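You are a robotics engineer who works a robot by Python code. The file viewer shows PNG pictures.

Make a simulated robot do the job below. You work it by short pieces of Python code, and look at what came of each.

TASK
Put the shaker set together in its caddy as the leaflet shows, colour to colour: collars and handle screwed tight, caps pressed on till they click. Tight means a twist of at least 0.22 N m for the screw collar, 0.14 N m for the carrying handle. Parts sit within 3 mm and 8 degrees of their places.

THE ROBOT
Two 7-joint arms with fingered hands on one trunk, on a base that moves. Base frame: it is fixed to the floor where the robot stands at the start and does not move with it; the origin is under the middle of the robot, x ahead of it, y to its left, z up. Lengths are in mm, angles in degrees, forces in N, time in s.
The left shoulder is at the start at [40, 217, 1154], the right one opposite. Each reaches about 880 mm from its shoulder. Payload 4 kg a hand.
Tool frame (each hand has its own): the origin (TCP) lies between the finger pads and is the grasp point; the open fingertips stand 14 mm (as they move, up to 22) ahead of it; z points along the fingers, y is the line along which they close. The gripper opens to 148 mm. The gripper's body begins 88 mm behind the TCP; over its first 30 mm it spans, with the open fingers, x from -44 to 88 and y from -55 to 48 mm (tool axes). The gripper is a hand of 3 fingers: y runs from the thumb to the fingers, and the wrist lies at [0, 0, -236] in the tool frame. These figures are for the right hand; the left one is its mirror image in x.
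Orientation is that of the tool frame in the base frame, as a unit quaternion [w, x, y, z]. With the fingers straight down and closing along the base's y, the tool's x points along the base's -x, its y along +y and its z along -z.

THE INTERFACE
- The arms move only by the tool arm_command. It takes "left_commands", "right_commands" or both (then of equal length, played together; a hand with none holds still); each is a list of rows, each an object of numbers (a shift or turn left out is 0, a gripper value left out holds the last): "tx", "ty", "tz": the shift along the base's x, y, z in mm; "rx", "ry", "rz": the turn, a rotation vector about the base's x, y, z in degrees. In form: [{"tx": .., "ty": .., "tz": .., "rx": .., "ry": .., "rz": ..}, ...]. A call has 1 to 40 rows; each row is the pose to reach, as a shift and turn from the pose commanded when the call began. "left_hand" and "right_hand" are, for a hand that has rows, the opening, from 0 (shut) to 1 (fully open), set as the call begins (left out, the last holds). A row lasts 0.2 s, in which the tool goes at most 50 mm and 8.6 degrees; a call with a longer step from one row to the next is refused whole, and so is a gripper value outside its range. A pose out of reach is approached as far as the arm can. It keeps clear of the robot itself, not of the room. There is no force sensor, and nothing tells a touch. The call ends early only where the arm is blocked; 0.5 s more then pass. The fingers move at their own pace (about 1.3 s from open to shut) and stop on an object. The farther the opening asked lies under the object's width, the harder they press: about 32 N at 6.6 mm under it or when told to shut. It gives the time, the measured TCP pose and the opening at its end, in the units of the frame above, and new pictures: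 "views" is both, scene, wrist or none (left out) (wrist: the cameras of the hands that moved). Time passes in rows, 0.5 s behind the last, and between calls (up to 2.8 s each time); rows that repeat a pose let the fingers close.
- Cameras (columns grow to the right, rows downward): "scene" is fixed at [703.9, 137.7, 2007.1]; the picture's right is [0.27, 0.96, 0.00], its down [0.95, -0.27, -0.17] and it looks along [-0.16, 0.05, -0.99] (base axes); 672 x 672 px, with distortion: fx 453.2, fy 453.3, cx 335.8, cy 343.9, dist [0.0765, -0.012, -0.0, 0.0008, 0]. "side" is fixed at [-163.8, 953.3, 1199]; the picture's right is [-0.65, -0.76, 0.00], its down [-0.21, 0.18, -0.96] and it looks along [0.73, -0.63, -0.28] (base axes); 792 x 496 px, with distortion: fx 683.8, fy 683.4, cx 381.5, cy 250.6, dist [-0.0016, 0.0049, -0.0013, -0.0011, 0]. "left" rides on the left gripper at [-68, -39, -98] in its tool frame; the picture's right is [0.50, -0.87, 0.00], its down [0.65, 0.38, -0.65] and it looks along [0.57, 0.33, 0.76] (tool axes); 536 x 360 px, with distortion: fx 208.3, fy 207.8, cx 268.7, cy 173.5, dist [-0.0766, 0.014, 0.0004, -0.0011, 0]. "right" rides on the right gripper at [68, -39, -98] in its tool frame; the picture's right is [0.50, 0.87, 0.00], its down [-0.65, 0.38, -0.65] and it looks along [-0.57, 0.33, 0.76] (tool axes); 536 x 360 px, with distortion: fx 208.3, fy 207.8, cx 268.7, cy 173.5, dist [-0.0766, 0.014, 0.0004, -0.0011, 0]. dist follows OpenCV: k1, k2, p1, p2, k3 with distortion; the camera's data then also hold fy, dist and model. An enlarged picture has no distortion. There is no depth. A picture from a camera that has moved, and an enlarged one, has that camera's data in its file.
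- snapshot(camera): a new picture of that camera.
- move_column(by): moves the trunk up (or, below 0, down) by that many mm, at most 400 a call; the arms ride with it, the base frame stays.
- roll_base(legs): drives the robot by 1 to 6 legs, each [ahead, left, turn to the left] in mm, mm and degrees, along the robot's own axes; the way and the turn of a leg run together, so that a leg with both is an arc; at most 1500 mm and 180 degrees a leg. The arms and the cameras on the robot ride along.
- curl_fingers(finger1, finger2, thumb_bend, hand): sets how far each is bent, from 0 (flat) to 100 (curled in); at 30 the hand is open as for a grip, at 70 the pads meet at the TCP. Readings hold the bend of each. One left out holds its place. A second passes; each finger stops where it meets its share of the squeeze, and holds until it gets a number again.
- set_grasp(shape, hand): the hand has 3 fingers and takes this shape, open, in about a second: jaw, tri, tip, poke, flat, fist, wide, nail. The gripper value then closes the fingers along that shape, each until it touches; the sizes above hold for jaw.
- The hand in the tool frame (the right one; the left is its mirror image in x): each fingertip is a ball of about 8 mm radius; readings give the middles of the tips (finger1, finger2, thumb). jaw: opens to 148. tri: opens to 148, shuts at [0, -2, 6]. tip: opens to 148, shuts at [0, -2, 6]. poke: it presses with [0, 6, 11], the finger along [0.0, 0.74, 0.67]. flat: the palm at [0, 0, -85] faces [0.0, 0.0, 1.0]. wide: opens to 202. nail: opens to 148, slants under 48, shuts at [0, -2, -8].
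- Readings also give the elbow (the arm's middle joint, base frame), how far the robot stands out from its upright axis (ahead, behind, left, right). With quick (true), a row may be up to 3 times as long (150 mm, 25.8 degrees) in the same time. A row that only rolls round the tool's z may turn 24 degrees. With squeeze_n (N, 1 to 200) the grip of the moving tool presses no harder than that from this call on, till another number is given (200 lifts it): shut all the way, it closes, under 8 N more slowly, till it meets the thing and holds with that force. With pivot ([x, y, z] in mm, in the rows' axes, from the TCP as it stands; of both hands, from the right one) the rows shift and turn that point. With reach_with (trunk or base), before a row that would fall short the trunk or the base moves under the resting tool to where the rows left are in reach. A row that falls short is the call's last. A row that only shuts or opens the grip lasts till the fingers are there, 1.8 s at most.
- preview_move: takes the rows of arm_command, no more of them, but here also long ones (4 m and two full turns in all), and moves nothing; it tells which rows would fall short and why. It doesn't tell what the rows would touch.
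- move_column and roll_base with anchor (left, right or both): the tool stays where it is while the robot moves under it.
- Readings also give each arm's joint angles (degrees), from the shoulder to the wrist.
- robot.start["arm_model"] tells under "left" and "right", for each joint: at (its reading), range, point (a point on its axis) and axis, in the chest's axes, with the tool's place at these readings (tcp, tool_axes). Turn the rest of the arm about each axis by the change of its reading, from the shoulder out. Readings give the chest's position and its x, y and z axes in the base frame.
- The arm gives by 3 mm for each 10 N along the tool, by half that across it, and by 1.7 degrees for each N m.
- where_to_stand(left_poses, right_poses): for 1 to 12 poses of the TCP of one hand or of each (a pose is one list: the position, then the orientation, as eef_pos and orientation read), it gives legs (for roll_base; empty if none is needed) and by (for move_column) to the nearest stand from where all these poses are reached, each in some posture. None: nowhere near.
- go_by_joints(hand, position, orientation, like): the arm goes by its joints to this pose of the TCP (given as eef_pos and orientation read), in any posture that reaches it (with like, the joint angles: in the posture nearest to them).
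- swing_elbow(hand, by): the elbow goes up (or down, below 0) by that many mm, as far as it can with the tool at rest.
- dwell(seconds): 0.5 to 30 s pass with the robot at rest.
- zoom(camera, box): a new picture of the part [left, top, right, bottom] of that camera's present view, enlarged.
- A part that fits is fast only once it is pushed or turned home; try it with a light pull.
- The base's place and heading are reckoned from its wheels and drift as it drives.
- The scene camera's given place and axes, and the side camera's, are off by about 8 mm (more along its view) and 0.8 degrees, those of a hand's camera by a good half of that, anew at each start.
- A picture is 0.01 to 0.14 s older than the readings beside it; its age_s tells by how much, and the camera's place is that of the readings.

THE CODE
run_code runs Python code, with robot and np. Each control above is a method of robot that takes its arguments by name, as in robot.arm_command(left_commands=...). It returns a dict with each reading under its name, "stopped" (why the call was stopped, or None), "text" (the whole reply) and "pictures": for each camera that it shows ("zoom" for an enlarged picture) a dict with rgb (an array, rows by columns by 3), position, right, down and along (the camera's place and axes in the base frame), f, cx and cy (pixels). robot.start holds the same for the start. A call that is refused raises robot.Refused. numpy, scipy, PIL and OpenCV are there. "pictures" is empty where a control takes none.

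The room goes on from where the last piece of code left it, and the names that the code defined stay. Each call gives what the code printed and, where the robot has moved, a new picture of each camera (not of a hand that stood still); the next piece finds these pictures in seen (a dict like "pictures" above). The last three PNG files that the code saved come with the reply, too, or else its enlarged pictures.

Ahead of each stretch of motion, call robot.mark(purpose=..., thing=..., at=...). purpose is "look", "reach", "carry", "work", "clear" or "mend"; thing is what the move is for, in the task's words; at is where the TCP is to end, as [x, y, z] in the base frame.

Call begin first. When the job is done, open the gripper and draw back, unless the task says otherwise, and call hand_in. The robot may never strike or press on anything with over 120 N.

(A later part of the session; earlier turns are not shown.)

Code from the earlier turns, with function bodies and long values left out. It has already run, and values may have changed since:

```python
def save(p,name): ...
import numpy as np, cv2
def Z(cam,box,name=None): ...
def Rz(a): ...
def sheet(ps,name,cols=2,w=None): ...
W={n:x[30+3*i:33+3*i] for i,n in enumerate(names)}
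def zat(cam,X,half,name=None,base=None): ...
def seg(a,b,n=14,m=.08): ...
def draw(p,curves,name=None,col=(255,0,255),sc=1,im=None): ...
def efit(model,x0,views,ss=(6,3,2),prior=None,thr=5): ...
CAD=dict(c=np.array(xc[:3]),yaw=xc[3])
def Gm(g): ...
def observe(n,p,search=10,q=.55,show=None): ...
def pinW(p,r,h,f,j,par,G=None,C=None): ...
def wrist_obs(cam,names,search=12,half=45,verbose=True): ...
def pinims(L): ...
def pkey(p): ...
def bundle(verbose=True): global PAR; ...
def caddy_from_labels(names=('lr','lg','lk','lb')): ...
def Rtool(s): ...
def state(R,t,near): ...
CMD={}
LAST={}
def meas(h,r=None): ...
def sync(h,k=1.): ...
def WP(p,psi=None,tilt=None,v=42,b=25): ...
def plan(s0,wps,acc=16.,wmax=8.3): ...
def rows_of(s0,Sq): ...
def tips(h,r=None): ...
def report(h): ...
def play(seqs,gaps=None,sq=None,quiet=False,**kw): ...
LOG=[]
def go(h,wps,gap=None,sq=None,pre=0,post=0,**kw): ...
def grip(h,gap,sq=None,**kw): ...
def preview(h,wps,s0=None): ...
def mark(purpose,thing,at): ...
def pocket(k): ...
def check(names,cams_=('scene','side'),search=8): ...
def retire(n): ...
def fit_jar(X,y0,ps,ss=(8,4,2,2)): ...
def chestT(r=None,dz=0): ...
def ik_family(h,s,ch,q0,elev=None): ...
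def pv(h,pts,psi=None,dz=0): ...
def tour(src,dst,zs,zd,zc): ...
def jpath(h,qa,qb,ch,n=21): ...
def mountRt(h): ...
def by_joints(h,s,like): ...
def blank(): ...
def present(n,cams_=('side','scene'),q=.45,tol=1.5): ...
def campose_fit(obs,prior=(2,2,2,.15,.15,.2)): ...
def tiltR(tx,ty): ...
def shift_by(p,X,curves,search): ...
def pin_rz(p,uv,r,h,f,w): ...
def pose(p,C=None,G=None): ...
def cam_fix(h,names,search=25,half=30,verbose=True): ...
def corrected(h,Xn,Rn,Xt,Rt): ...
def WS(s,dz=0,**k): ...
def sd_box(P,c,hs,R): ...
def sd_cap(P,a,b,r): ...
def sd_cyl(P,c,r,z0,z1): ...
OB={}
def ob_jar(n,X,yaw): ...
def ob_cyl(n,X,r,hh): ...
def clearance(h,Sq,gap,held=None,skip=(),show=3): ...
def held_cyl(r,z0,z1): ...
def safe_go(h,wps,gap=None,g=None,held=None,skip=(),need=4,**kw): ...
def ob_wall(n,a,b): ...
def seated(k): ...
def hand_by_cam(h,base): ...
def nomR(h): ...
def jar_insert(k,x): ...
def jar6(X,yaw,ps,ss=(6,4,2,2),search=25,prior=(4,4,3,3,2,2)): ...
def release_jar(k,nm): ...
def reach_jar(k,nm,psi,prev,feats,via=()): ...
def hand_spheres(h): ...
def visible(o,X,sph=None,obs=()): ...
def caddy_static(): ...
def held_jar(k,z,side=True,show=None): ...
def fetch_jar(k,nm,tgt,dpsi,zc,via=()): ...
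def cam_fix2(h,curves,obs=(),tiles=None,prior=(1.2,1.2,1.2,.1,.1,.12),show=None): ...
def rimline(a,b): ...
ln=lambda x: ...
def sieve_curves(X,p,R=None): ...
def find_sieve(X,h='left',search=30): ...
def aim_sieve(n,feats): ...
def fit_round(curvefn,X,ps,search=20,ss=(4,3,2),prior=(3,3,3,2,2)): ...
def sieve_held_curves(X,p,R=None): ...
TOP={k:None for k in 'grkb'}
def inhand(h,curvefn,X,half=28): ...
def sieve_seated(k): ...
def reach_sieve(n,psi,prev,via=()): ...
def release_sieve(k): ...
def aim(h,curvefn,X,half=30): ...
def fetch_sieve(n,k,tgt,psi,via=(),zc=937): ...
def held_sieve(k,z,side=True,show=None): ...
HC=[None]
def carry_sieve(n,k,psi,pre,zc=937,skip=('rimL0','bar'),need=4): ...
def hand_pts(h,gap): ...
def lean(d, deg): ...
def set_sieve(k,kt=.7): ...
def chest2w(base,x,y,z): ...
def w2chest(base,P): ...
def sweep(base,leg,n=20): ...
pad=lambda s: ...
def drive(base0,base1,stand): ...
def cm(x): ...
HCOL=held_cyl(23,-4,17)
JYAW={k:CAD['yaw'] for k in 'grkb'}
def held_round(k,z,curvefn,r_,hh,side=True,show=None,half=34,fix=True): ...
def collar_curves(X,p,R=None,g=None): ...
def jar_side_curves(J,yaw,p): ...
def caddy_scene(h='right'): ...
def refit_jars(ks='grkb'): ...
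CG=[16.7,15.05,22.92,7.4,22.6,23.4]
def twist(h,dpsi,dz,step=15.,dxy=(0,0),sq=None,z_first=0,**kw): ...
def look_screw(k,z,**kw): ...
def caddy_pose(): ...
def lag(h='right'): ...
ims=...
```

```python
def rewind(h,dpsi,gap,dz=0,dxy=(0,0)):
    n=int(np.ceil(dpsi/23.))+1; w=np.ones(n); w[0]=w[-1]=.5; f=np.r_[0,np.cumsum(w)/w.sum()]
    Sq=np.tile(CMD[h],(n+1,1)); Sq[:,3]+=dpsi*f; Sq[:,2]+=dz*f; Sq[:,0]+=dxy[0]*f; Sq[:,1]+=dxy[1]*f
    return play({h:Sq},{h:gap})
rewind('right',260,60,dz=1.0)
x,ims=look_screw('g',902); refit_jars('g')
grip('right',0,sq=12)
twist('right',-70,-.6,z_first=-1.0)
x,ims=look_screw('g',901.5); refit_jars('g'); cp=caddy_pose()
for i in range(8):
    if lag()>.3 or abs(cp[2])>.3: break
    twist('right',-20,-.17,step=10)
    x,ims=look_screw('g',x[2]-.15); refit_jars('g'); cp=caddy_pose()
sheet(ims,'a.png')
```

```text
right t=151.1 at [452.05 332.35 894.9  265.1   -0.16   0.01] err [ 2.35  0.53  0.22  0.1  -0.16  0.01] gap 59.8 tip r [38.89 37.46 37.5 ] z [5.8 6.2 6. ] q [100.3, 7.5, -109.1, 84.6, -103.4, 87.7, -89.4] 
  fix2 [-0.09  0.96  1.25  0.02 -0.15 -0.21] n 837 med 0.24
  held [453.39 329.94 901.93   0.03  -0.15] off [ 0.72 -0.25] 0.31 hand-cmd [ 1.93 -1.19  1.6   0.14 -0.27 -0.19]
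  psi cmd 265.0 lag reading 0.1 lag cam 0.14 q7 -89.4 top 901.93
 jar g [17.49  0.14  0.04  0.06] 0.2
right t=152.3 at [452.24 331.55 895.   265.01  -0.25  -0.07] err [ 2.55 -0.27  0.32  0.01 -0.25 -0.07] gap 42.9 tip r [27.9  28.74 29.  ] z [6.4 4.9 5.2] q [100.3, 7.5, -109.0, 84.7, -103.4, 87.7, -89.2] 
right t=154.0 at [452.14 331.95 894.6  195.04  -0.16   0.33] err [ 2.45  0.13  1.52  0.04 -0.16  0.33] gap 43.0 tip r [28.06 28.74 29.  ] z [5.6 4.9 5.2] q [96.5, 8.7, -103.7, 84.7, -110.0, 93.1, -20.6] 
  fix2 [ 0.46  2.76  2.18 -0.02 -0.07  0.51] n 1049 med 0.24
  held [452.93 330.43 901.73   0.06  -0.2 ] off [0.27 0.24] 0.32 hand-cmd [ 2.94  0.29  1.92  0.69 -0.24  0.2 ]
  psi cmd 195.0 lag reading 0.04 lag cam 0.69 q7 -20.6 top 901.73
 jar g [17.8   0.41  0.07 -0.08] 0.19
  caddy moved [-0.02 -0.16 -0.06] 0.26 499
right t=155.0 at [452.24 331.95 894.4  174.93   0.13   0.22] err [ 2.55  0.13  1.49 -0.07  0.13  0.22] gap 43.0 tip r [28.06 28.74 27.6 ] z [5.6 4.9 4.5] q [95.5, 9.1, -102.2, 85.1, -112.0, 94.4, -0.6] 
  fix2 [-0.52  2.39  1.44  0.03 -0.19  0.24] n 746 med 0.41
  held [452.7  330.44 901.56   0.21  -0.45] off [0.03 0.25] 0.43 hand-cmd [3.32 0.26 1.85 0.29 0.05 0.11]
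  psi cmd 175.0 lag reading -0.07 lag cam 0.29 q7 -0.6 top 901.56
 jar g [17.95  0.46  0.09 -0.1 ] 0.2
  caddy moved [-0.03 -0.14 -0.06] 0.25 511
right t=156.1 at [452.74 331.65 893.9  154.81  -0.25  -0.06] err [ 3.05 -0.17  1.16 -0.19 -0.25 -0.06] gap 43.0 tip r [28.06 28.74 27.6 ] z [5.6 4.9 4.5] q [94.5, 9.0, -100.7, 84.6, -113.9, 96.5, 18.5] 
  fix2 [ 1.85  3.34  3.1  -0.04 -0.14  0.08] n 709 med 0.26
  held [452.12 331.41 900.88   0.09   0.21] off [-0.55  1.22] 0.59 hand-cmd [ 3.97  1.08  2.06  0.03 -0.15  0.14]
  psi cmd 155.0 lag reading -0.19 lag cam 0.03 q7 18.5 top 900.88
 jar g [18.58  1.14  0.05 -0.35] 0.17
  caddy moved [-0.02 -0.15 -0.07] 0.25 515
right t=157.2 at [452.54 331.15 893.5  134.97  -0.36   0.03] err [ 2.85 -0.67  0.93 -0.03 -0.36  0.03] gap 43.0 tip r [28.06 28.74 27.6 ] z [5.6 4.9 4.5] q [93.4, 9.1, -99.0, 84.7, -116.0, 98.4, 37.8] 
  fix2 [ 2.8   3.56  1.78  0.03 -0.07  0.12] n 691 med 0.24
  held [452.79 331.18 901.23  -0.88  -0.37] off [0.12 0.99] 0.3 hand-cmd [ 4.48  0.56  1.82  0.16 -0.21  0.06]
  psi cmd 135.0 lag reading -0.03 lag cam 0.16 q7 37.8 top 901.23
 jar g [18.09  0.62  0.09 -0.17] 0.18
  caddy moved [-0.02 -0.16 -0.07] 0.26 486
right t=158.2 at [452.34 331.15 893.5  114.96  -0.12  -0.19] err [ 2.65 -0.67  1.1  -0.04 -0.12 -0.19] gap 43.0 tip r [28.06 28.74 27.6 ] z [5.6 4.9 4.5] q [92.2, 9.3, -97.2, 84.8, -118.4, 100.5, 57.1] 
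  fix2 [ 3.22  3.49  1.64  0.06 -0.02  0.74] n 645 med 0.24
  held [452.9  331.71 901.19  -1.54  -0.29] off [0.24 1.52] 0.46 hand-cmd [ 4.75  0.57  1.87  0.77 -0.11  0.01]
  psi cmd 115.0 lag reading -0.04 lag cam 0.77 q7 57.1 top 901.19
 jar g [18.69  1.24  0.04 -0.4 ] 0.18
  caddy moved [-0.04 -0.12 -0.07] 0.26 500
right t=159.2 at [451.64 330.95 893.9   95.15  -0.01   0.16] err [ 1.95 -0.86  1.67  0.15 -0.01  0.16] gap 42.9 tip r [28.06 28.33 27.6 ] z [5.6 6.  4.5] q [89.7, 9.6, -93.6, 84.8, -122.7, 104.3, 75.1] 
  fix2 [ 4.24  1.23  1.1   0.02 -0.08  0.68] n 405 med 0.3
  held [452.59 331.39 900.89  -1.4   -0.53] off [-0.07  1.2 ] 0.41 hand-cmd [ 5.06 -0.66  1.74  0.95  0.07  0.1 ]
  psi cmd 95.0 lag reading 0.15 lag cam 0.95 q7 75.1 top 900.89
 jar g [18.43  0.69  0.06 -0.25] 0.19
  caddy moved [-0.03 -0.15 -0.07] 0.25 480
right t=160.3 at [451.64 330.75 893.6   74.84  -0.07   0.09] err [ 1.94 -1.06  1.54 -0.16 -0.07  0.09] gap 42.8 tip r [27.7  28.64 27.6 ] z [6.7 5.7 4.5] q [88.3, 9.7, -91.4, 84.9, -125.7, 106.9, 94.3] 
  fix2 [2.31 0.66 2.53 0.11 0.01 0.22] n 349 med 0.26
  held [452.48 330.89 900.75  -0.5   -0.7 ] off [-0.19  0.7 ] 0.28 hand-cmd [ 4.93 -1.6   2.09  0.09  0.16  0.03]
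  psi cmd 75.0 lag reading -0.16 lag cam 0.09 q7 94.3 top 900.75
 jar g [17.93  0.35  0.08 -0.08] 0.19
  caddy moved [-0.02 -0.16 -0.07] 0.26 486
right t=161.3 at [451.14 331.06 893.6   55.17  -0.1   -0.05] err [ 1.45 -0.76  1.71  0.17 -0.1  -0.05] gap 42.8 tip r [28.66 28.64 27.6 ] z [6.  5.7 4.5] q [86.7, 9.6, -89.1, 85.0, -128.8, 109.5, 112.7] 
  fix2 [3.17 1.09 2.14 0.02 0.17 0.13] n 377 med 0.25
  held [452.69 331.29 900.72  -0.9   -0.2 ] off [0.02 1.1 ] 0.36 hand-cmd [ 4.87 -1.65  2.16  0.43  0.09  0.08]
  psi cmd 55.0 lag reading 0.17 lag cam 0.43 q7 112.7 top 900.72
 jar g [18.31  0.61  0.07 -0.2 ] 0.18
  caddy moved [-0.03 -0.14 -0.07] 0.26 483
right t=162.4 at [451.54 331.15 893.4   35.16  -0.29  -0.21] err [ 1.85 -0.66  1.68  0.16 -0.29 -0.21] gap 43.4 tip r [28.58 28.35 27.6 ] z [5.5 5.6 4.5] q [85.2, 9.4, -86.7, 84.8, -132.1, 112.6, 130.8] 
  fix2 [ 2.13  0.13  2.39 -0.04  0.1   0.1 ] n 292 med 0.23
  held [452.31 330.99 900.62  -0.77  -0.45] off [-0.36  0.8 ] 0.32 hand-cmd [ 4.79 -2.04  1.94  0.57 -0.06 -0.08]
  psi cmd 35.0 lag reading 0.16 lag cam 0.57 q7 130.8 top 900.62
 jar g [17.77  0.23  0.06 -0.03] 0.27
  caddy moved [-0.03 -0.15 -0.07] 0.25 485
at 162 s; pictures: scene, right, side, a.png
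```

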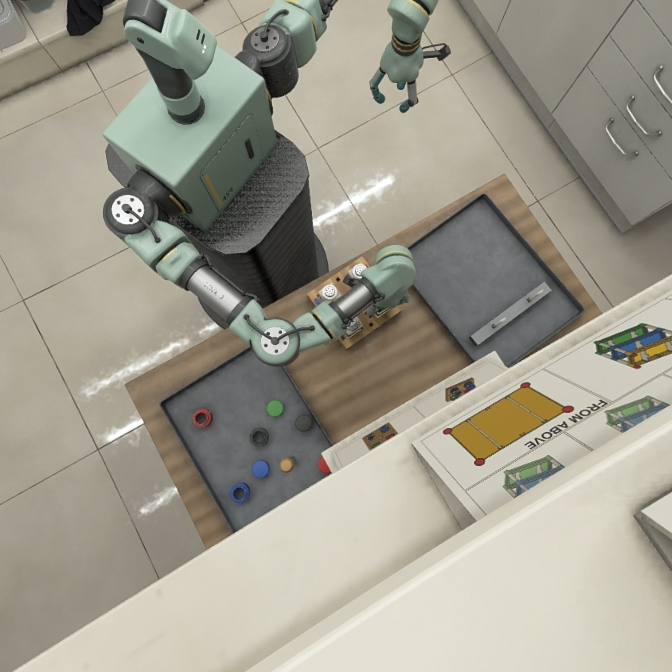

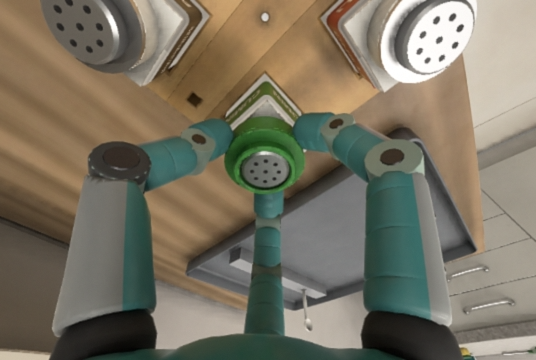

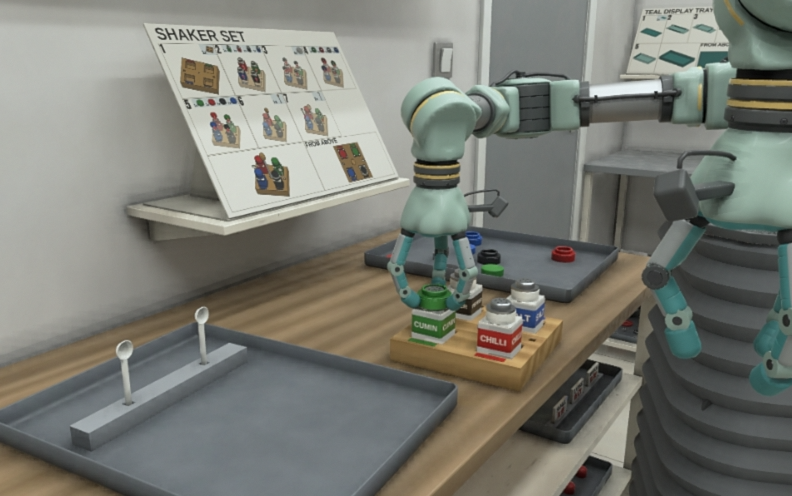

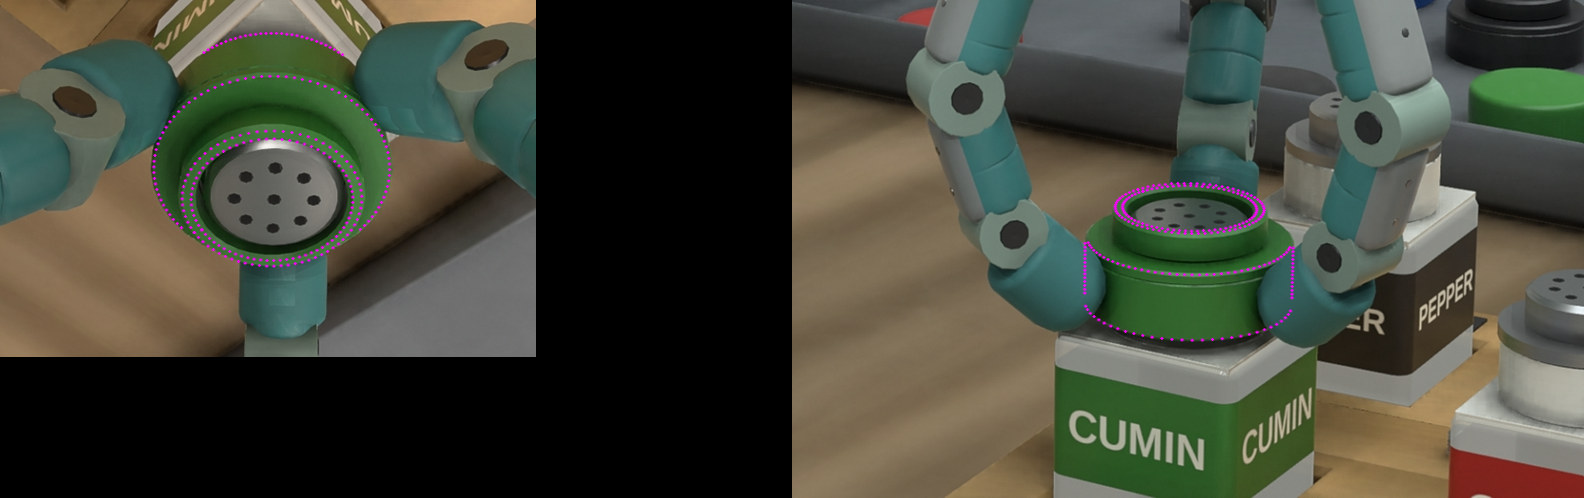

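```python
def gauge(show=None):
    p1=Z('right',[290,100,380,160]); p2=Z('right',[220,180,310,240]); out=[]
    im=p1['rgb'].astype(float); g=cv2.GaussianBlur(im,(0,0),1.5); m=((g.max(2)<75)&(np.abs(g[...,1]-g[...,0])<9)).astype(np.uint8)
    n,lab,st,ce=cv2.connectedComponentsWithStats(m); c=[i for i in range(1,n) if 500<st[i,4]<4500 and np.hypot(ce[i][0]-270,ce[i][1]-150)<90]
    out+=list((ce[c[0]]-[p1['cx'],p1['cy']])/p1['f']*1000) if c else [np.nan,np.nan]
    g=cv2.GaussianBlur(p2['rgb'].astype(float),(0,0),1.2); teal=(g[...,2]-g[...,0]>10)&(g[...,1]-g[...,2]<18); xs=[]
    for v in range(120,190,5):
        u=np.where(teal[v,130:420])[0]
        if len(u)>60: xs.append((u.min()+u.max())/2+130)
    out.append((np.median(xs)-p2['cx'])/p2['f']*1000 if xs else np.nan)
    if show: sheet([p1,p2],show)
    return np.array(out)
def far_views(): return [Z('right',b) for b in ([160,250,250,310],[280,250,370,310],[446,180,536,240],[0,180,90,240],[280,290,370,350],[160,290,250,350])]
def yaw_now():
    cur,obs=caddy_scene(); base,e=cam_fix2('right',cur,obs,prior=(4,4,3,.2,.2,2)); return (hand_by_cam('right',base)-CMD['right'])[3]
print(gauge('a.png'),yaw_now())
s=np.tile(CMD['right'],(5,1)); s[:,3]-=[5,10,14,15,15]
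play({'right':s})
print(gauge('b.png'),yaw_now()); x,ims=look_screw('g',900.6); refit_jars('g'); cp=caddy_pose()
```

```text
fix2 [ 2.04  0.29  2.39 -0.12  0.08  0.12] n 479 med 0.36
[  nan   nan -0.49] 0.5827319037801999
right t=163.6 at [451.13 330.46 891.2   20.73   0.06  -0.34] err [ 1.44 -1.36 -0.52  0.73  0.06 -0.34] gap 42.8 tip r [28.14 27.55 27.6 ] z [5.  5.9 4.5] q [83.8, 9.5, -84.8, 85.0, -134.9, 114.6, 144.2] 
  fix2 [ 2.09 -0.89  1.9  -0.16 -0.03 -0.02] n 651 med 0.42
[   nan    nan -16.03] 0.9070950139793936
  fix2 [ 2.17 -1.1   2.   -0.03  0.    0.01] n 371 med 0.24
  held [452.65 330.76 900.45  -0.76  -0.31] off [-0.02  0.57] 0.33 hand-cmd [ 4.29 -2.11  1.06  0.94  0.07 -0.35]
  psi cmd 20.0 lag reading 0.73 lag cam 0.94 q7 144.2 top 900.45
 jar g [17.61  0.25  0.05 -0.02] 0.24
  caddy moved [-0.02 -0.17 -0.07] 0.25 481
at 164 s; pictures: scene, right, side, a.png, b.png
```

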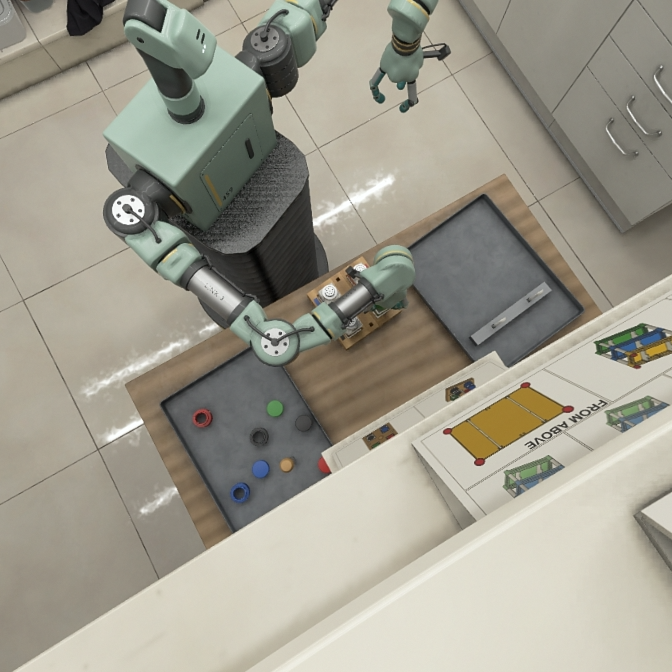

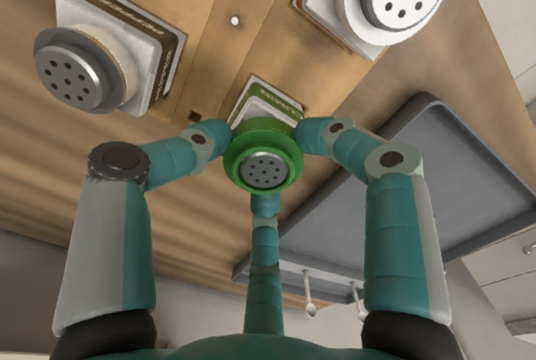

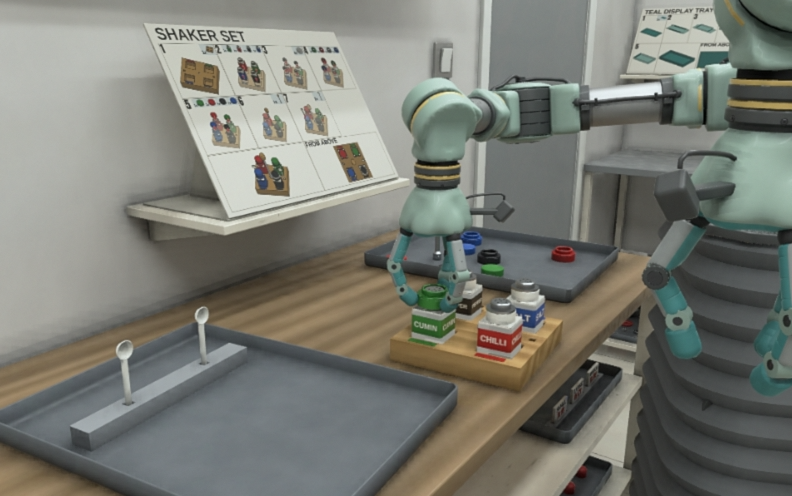

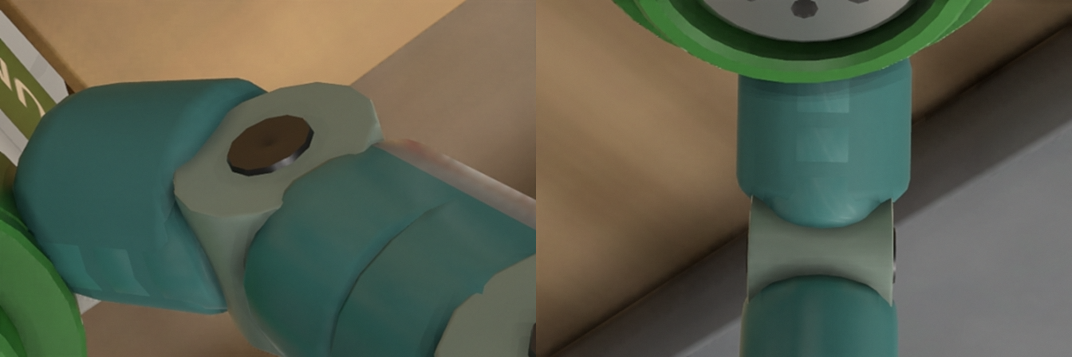

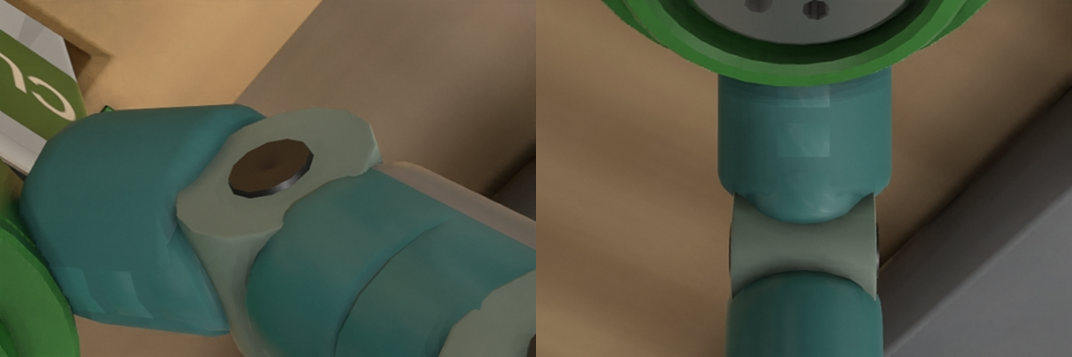

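```python
import inspect
y0=yaw_now(); l0=lag(); v0=far_views()
mark('clear','green screw collar',CMD['right'][:3])
r=grip('right',62)
y1=yaw_now(); l1=lag(); v1=far_views()
print('loaded',y0,l0,'released',y1,l1)
import cv2
for a,b in zip(v0,v1):
    A=cv2.cvtColor(a['rgb'],cv2.COLOR_RGB2GRAY).astype(np.float32); B=cv2.cvtColor(b['rgb'],cv2.COLOR_RGB2GRAY).astype(np.float32)
    win=cv2.createHanningWindow(A.shape[::-1],cv2.CV_32F)
    (dx,dy),resp=cv2.phaseCorrelate(A,B,win); print(round(dx,2),round(dy,2),round(resp,2),'deg',np.degrees(dx/a['f']).round(3),np.degrees(dy/a['f']).round(3))
print(r['text'][:1500])
```

```text
fix2 [ 2.13 -0.97  1.9  -0.11 -0.    0.01] n 602 med 0.41
right t=164.9 at [451.63 330.55 891.5   20.14  -0.05  -0.36] err [ 1.94 -1.26 -0.22  0.14 -0.05 -0.36] gap 61.0 tip r [38.18 37.68 38.81] z [5.6 6.3 5.6] q [83.6, 9.5, -84.7, 85.2, -135.0, 114.7, 144.8] 
  fix2 [ 1.7  -1.35  0.43 -0.22 -0.04 -0.08] n 688 med 0.43
loaded 0.9344428660595767 0.7258940611963673 released 0.22657722042209372 0.14162137770413707
12.32 3.02 0.65 deg 0.63 0.155
13.47 0.87 0.79 deg 0.688 0.044
20.26 -5.98 0.2 deg 1.153 -0.34
-19.26 -0.19 0.07 deg -1.075 -0.011
13.84 2.02 0.8 deg 0.747 0.109
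0.5 -0.09 0.42 deg 0.027 -0.005
t: 164.9
left_eef_pos: [1.9, 485.2, 1009.3]
left_orientation: [0.001, 0.82, -0.573, 0.001]
left_finger_gap: 48.5
left_shape: jaw
left_bend: [57.0, 57.0, 57.0]
left_fingertips: [[-28.7, 15.3, 6.2], [27.8, 16.4, 6.5], [-0.3, -32.4, 6.5]]
left_joint angles: [98.5, 94.3, -74.4, 138.3, -122.3, 134.7, -21.8]
left_elbow: [-265.4, 490.5, 1165.5]
right_eef_pos: [453.3, 333.0, 891.5]
right_orientation: [0.003, -0.178, 0.984, -0.001]
right_finger_gap: 61.0
right_shape: jaw
right_bend: [53.0, 53.0, 54.0]
right_fingertips: [[32.7, 19.7, 5.6], [-32.3, 19.4, 6.3], [0.8, -38.8, 5.6]]
right_joint angles: [83.6, 9.5, -84.7, 85.2, -135.0, 114.7, 144.8]
right_elbow: [533.3, 62.5, 1114.1]
right joints allow a turn about the tool's z of: [40.0, -330.0]
trunk travel left (down, up): [-323.0, 183.0]
robot x, y, heading: [63.5, 9.9, 38.1]
stands out: [582.0, 276.0, 654.0, 308.0]
chest position: [64.4, 12.6, 1151.9]
chest axes: [[0.7862, 0.618, -0.0036], [-0.618, 0.7862, -0.002], [0.0016, 0.0038, 1.0]]
at 165 s; pictures: scene, right, side, 1038_zoom.png, 1039_zoom.png, 1040_zoom.png
```

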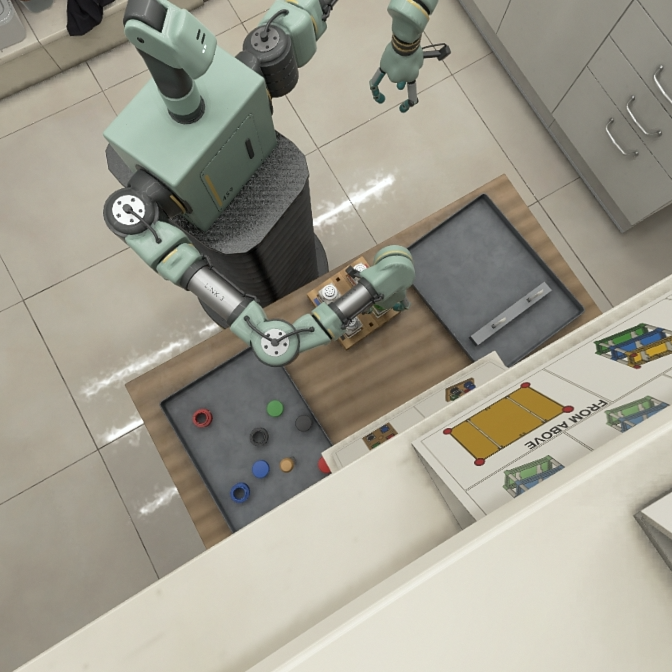

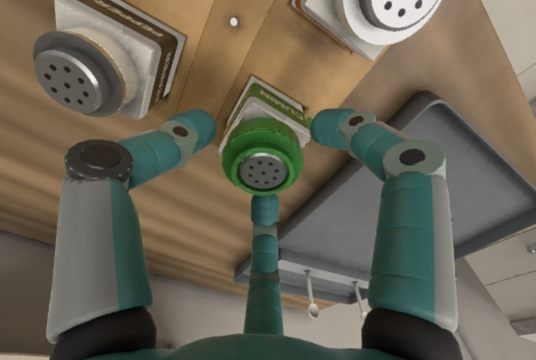

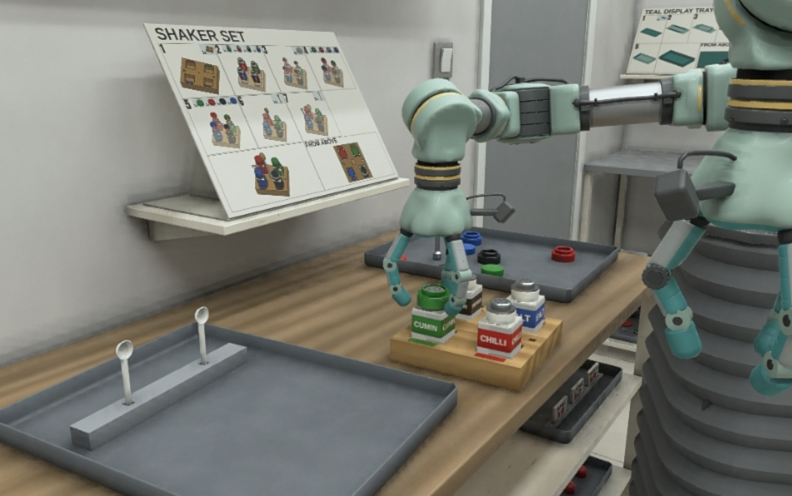

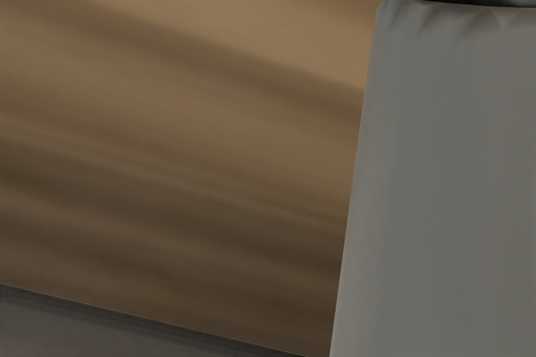

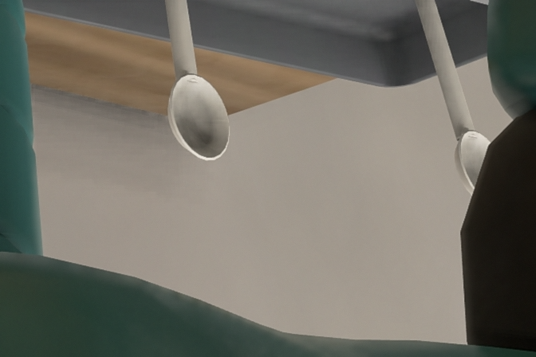

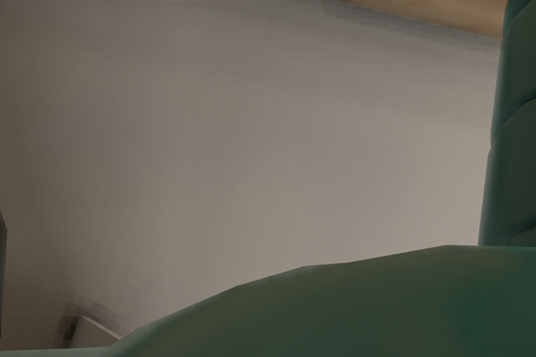

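```python
Xs=np.r_[W['jg'][:2],900.5]
x,e,ims=held_round('g',900.5,collar_curves,23.4,22)
a=zat('side',Xs-[0,0,20],45); b=held_round.ps[0]
save(a['rgb'],'a.png'); save(b['rgb'],'b.png'); save(ims[1],'c.png')
print(CG, JYAW, W, TOP, list(OB.keys()))
```

```text
fix2 [ 1.74 -1.52  0.55 -0.08 -0.03 -0.05] n 370 med 0.24
  held [453.11 330.21 900.32  -0.41  -0.03] off [0.44 0.02] 0.33 hand-cmd [ 4.28 -2.49  0.29  0.26  0.08 -0.41]
[16.7, 15.05, 22.92, 7.4, 22.6, 23.4] {'g': np.float64(17.613386978442943), 'r': np.float64(19.128524724218988), 'k': np.float64(19.505596369249734), 'b': np.float64(19.656692416684553)} {'A': array([306.63, 324.35, 833.08]), 'B': array([479.75, 385.34, 832.54]), 'C': array([541.12, 211.31, 832.32]), 'D': array([367.68, 151.05, 832.43]), 'stud': array([423.77, 268.08, 839.98]), 'h1': array([351.71, 242.73, 833.37]), 'h2': array([494.95, 293.22, 833.03]), 'lr': array([351.25, 330.26, 833.61]), 'lg': array([442.01, 362.2 , 833.45]), 'lb': array([405.76, 175.35, 833.34]), 'lk': array([496.4 , 207.33, 833.41]), 'sv1': array([432.05, 477.13, 820.6 ]), 'sv2': array([485.44, 621.89, 820.6 ]), 'sv3': array([588.53, 729.66, 820.6 ]), 'jg': array([452.67, 330.19, 887.03]), 'jb': array([395.32, 208.33, 887.02]), 'jr': array([363.44, 298.97, 887.06]), 'jk': array([484.62, 238.81, 887.02]), 'cr': array([ 609.61, -195.89,  825.61]), 'cg': array([555.66, -51.55, 825.6 ]), 'ck': array([696.35, -67.76, 825.59]), 'cb': array([ 816.11, -146.22,  825.61]), 'pg': array([638.43,  -9.81, 816.64]), 'pb': array([775.41, -83.3 , 816.65]), 'pk': array([694.97,  51.72, 816.76]), 'sv4': array([667.42, 557.77, 820.6 ]), 'pr': array([811.88,  81.11, 816.6 ]), 'knob': array([776.5,  -1.5, 947.1]), 'jg_0': array([492.51, 537.4 , 877.11]), 'jg_1': array([406.79, 566.34, 877.01]),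 'jg_2': array([453.17, 330.11, 886.8 ]), 'jr_0': array([636.88, 640.08, 877.12]), 'jk_0': array([478.58, 711.32, 877.16]), 'jb_0': array([340.44, 648.38, 877.09]), 'sv1_0': array([431.86, 477.13, 820.62]), 'sv2_0': array([485.2 , 621.98, 820.69]), 'sv3_0': array([588.29, 729.64, 820.69]), 'sv4_0': array([667.05, 557.72, 820.67]), 'jg_3': array([452.14, 330.46, 887.16]), 'svg': array([452.67, 330.19, 898.63]), 'jr_1': array([362.75, 299.33, 887.53]), 'svr': array([363.44, 298.97, 898.66]), 'jk_1': array([484.06, 239.16, 887.26]), 'svk': array([484.62, 238.81, 898.62]), 'jb_1': array([394.54, 208.54, 886.78]), 'svb': array([395.32, 208.33, 898.62]), 'cg_0': array([555.66, -51.55, 825.6 ])} {'g': 'sieve', 'r': 'sieve', 'k': 'sieve', 'b': 'sieve'} ['shelf', 'leaflet', 'spoonA', 'spoonB', 'bar', 'caddy', 'handle', 'rimL0', 'rimL1', 'rimL2', 'rimL3', 'jg', 'jr', 'jk', 'jb', 'topg', 'topr', 'topk', 'topb', 'rimR0', 'rimR1', 'rimR2', 'rimR3', 'pg', 'cr', 'pr', 'ck', 'pk', 'cb', 'pb', 'flg', 'flr', 'flk', 'flb']
at 165 s; pictures: a.png, b.png, c.png
```

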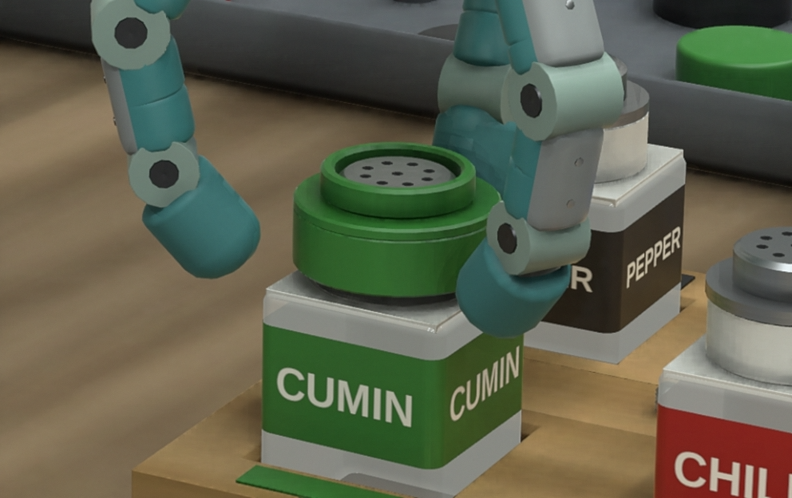

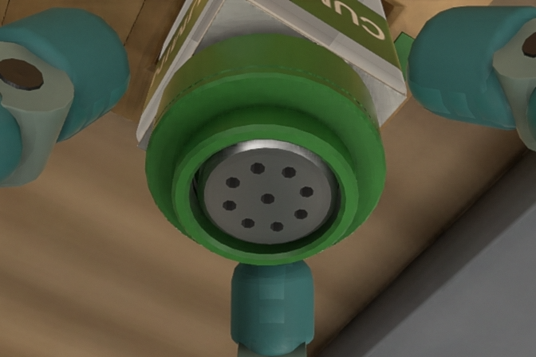

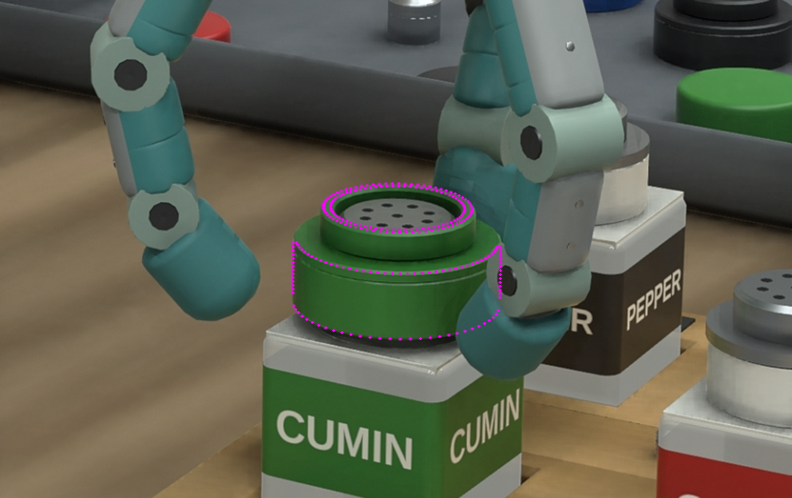

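```python
W['Cg']=np.array([452.9,330.25,900.4]); TOP['g']='collar'
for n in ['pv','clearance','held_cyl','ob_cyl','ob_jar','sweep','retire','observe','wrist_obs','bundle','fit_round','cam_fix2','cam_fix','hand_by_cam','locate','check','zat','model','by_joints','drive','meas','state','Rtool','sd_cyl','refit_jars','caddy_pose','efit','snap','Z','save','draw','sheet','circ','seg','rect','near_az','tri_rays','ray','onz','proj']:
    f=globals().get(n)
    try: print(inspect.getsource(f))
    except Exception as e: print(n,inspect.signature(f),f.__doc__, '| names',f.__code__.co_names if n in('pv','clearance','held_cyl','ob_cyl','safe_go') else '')
print(type(HCOL),np.shape(HCOL)); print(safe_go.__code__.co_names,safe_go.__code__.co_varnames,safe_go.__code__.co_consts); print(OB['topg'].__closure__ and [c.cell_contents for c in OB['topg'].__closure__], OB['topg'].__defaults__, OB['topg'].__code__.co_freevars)
print([c.cell_contents for c in OB['flg'].__closure__],[c.cell_contents for c in OB['cr'].__closure__])
```

```text
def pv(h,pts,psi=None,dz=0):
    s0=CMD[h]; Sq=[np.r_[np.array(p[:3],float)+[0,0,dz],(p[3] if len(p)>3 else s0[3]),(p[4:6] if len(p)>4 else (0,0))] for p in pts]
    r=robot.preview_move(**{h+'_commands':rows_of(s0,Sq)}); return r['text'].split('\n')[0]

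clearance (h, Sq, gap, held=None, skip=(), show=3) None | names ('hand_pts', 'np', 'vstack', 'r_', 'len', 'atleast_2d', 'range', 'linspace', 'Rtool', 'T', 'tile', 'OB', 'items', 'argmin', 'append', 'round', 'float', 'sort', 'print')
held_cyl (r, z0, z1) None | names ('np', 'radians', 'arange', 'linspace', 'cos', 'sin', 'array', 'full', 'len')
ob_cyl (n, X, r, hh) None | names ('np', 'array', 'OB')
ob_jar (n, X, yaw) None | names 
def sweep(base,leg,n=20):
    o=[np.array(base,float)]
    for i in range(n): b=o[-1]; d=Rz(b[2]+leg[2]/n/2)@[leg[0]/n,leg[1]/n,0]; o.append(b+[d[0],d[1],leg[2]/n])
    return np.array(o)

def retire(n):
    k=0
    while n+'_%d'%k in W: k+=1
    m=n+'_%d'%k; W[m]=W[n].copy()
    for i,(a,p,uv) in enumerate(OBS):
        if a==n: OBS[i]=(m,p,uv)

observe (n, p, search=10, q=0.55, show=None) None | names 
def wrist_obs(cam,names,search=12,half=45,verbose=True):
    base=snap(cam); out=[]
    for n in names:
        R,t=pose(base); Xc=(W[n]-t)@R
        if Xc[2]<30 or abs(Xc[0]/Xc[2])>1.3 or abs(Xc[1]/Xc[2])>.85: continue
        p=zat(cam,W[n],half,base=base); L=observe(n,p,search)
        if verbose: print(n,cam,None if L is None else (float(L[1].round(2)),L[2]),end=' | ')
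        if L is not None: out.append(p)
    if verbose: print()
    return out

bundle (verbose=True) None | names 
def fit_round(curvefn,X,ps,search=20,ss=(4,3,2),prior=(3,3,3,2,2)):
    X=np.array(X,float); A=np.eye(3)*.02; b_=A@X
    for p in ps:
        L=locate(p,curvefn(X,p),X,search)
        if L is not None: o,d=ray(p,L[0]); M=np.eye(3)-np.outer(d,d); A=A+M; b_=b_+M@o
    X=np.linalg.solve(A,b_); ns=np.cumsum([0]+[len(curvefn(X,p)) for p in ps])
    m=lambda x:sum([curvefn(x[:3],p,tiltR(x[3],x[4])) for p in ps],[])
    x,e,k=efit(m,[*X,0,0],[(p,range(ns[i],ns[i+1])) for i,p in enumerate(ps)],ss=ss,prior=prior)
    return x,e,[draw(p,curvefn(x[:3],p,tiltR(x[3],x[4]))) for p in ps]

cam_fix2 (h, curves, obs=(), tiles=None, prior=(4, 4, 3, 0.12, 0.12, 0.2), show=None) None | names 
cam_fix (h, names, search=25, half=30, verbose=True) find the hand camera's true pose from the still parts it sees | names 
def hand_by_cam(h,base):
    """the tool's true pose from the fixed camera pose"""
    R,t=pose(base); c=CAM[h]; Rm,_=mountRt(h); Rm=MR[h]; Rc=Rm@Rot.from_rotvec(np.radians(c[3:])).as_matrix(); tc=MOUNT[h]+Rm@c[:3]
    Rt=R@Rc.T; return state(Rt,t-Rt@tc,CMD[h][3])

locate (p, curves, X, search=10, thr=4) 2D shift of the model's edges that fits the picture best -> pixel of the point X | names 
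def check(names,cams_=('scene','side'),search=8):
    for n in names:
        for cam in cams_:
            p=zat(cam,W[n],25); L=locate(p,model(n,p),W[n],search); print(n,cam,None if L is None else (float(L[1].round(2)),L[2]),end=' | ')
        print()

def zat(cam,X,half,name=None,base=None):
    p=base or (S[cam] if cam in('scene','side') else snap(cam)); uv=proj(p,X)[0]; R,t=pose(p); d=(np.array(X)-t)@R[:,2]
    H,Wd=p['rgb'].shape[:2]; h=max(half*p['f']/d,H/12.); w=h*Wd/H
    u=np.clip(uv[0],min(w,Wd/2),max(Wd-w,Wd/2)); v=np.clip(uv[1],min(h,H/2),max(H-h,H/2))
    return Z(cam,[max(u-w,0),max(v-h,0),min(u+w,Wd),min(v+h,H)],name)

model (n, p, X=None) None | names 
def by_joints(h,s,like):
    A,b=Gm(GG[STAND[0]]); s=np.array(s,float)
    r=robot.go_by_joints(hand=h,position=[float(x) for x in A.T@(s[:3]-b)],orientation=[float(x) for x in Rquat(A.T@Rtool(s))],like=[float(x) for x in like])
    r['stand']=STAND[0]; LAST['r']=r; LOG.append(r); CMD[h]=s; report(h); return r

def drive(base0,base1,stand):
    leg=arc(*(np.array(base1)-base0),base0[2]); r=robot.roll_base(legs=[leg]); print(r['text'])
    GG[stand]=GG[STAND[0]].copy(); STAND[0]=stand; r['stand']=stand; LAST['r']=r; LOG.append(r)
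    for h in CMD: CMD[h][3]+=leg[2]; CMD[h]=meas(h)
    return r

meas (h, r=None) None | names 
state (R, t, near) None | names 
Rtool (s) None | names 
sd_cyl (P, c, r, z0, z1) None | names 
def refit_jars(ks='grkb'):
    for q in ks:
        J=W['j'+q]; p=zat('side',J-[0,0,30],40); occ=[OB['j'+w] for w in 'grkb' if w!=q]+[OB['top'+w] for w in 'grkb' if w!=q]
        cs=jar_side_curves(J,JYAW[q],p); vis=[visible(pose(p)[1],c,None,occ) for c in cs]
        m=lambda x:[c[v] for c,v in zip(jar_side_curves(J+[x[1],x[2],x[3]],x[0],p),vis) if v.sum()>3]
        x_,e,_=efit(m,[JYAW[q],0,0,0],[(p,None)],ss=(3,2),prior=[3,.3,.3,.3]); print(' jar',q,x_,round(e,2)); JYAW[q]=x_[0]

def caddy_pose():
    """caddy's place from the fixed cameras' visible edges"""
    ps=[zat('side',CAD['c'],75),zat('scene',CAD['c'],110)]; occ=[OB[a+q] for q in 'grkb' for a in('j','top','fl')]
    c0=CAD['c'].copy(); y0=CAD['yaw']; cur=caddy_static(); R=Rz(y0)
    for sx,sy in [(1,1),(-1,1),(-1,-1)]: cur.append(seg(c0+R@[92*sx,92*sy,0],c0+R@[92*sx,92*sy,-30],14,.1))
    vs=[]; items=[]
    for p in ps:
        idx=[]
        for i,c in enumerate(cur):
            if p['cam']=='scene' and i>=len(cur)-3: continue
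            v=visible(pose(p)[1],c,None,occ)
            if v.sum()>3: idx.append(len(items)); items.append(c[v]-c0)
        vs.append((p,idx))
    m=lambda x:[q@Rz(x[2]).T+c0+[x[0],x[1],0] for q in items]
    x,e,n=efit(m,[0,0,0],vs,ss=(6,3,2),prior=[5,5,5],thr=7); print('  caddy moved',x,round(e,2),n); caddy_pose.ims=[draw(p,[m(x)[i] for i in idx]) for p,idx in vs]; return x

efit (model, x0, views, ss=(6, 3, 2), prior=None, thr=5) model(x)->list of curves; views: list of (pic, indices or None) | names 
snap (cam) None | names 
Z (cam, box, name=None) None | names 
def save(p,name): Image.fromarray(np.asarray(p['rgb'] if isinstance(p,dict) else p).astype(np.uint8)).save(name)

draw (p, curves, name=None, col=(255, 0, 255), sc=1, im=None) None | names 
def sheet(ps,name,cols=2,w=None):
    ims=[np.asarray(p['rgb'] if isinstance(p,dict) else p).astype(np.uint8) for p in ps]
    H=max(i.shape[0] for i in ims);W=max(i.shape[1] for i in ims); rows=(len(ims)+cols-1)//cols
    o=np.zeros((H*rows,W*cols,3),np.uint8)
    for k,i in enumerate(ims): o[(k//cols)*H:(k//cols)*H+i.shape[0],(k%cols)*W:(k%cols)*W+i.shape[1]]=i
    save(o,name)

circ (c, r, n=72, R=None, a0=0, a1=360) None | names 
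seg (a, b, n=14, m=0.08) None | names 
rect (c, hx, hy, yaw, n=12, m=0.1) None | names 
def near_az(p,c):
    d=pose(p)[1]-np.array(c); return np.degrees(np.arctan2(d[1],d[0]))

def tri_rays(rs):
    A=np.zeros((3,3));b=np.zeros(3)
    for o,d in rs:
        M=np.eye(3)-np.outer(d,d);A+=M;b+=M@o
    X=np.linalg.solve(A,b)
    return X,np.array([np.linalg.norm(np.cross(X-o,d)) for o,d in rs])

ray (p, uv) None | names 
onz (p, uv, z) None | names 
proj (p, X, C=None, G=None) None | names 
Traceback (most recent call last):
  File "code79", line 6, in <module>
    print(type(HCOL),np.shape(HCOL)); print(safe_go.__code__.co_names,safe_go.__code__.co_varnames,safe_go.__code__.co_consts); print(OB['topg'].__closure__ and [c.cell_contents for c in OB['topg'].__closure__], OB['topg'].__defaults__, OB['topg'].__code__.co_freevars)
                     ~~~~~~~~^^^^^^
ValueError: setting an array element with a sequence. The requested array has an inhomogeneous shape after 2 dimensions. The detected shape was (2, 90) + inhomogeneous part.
at 165 s; pictures: none, as the robot has not moved
```

```python
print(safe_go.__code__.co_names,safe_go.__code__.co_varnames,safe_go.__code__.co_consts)
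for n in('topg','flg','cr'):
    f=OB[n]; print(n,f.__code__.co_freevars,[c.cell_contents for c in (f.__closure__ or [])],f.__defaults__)
print(HCOL[0].min(0),HCOL[0].max(0))
ob_cyl('topg',W['Cg'],23.4,22.6)
print(pv('right',[[452,331,945,20],[520,100,945,90],[609,-196,900,160],[609,-196,821,160]]))
print(pv('right',[[452,331,945,20],[520,100,945,90],[609,-196,900,160],[609,-196,821,160],[609,-196,940,180],[480,50,940,260],[363,299,940,340],[363,299,900,340]]))
for r in LOG[-32:]:
    print(round(r['t'],1), meas('right',r).round(0), r['right_joint angles'])
```

```text
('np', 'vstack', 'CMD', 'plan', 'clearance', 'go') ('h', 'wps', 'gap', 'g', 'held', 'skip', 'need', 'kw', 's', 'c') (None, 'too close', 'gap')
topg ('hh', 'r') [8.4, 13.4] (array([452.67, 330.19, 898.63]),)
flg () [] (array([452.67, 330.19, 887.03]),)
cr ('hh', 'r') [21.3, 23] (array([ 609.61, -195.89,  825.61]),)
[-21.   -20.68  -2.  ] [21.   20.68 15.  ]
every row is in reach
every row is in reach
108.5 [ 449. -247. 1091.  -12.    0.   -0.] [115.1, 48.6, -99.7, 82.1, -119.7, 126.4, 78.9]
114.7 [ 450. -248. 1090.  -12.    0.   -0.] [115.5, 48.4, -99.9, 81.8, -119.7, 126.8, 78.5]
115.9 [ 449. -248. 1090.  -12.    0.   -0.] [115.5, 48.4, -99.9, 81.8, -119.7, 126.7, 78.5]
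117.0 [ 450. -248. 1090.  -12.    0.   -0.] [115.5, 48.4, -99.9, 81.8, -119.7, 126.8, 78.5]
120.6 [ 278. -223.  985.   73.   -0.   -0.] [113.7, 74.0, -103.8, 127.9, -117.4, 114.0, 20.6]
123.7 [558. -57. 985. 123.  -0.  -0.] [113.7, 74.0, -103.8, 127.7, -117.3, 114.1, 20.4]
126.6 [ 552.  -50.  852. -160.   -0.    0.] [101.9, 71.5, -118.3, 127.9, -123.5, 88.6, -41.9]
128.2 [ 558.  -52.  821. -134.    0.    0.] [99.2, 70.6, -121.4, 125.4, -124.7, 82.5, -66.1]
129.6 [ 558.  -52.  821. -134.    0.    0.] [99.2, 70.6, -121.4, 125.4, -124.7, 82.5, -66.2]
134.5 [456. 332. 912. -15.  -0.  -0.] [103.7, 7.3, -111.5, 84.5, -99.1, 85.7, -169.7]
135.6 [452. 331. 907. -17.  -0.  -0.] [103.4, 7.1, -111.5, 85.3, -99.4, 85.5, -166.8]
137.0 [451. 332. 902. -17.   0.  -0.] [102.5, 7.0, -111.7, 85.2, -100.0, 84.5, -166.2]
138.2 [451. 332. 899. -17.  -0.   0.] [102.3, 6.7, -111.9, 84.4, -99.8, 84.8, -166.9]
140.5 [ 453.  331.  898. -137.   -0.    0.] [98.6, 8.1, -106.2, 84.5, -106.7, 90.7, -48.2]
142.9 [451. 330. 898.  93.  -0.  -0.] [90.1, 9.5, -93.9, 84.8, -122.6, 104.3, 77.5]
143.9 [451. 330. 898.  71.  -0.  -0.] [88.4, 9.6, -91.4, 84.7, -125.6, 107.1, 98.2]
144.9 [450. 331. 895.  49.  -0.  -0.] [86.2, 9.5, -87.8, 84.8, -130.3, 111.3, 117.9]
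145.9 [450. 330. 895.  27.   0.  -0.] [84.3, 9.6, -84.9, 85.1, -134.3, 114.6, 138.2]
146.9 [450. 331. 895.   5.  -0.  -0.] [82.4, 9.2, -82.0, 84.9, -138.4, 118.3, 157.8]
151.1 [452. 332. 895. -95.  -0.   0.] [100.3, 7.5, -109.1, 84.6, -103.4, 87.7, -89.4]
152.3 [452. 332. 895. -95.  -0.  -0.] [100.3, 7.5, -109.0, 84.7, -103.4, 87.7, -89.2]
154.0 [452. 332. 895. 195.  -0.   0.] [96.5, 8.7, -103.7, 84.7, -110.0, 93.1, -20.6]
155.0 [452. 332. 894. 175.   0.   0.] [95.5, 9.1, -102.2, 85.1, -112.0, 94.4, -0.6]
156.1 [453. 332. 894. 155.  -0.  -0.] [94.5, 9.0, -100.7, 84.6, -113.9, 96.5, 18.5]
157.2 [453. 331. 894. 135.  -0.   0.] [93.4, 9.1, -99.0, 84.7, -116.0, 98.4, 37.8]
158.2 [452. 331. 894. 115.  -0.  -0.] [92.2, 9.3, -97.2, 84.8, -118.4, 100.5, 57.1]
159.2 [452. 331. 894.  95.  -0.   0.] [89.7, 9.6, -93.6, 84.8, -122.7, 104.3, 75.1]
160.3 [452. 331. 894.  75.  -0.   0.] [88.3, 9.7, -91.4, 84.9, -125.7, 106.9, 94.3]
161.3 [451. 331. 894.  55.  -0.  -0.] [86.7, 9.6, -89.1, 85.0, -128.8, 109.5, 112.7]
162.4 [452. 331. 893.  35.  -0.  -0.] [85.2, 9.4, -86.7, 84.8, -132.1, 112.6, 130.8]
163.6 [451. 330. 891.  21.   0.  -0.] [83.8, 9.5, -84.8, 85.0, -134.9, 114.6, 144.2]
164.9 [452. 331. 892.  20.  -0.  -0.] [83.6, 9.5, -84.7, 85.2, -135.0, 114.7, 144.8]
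at 165 s; pictures: scene, side
```

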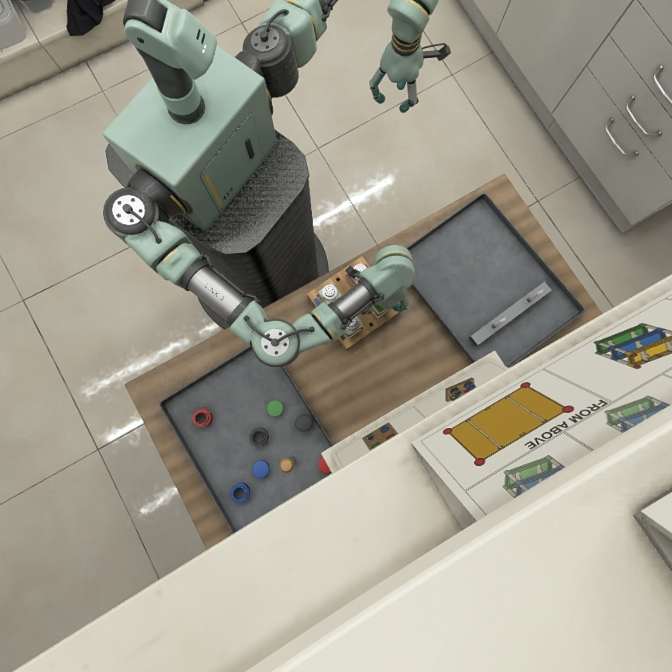

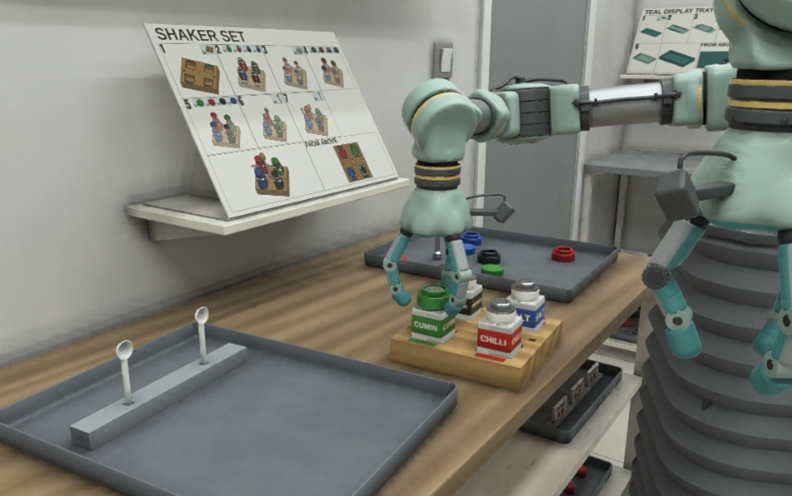

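```python
X=W['cr']
mark('reach','red screw collar',X-[0,0,4.4])
wps=[WP([449.7,331.8,938],psi=28,b=22),WP([520,90,938],psi=95,b=80),WP([X[0]-2,X[1]+12,895],psi=165,b=35),WP([X[0],X[1],850],psi=175)]
r=safe_go('right',wps,gap=66,skip=('topg','flg','jg'))
tgt=aim('right',collar_curves,X); print(tgt)
```

```text
clear [(16.2, 'cr', 'f2.0', np.float64(22.0)), (23.7, 'flk', 'f2.1', np.float64(0.0)), (23.9, 'topk', 'f2.0', np.float64(4.5))]
right t=170.4 at [ 611.58 -194.98  848.    175.05   -0.1     0.23] err [ 1.98  0.91 -2.    0.05 -0.1   0.23] gap 64.9 tip r [40.95 40.61 39.4 ] z [5.7 6.1 5.9] q [95.2, 93.0, -108.1, 116.2, -124.1, 94.1, -51.7] 
  seen at [ 0.3  -0.59 -1.4 ] aim - map [-2.2  -0.74  0.51] 0.26
[ 608.06 -196.4   825.86]
at 170 s; pictures: scene, right, side, c.png
```

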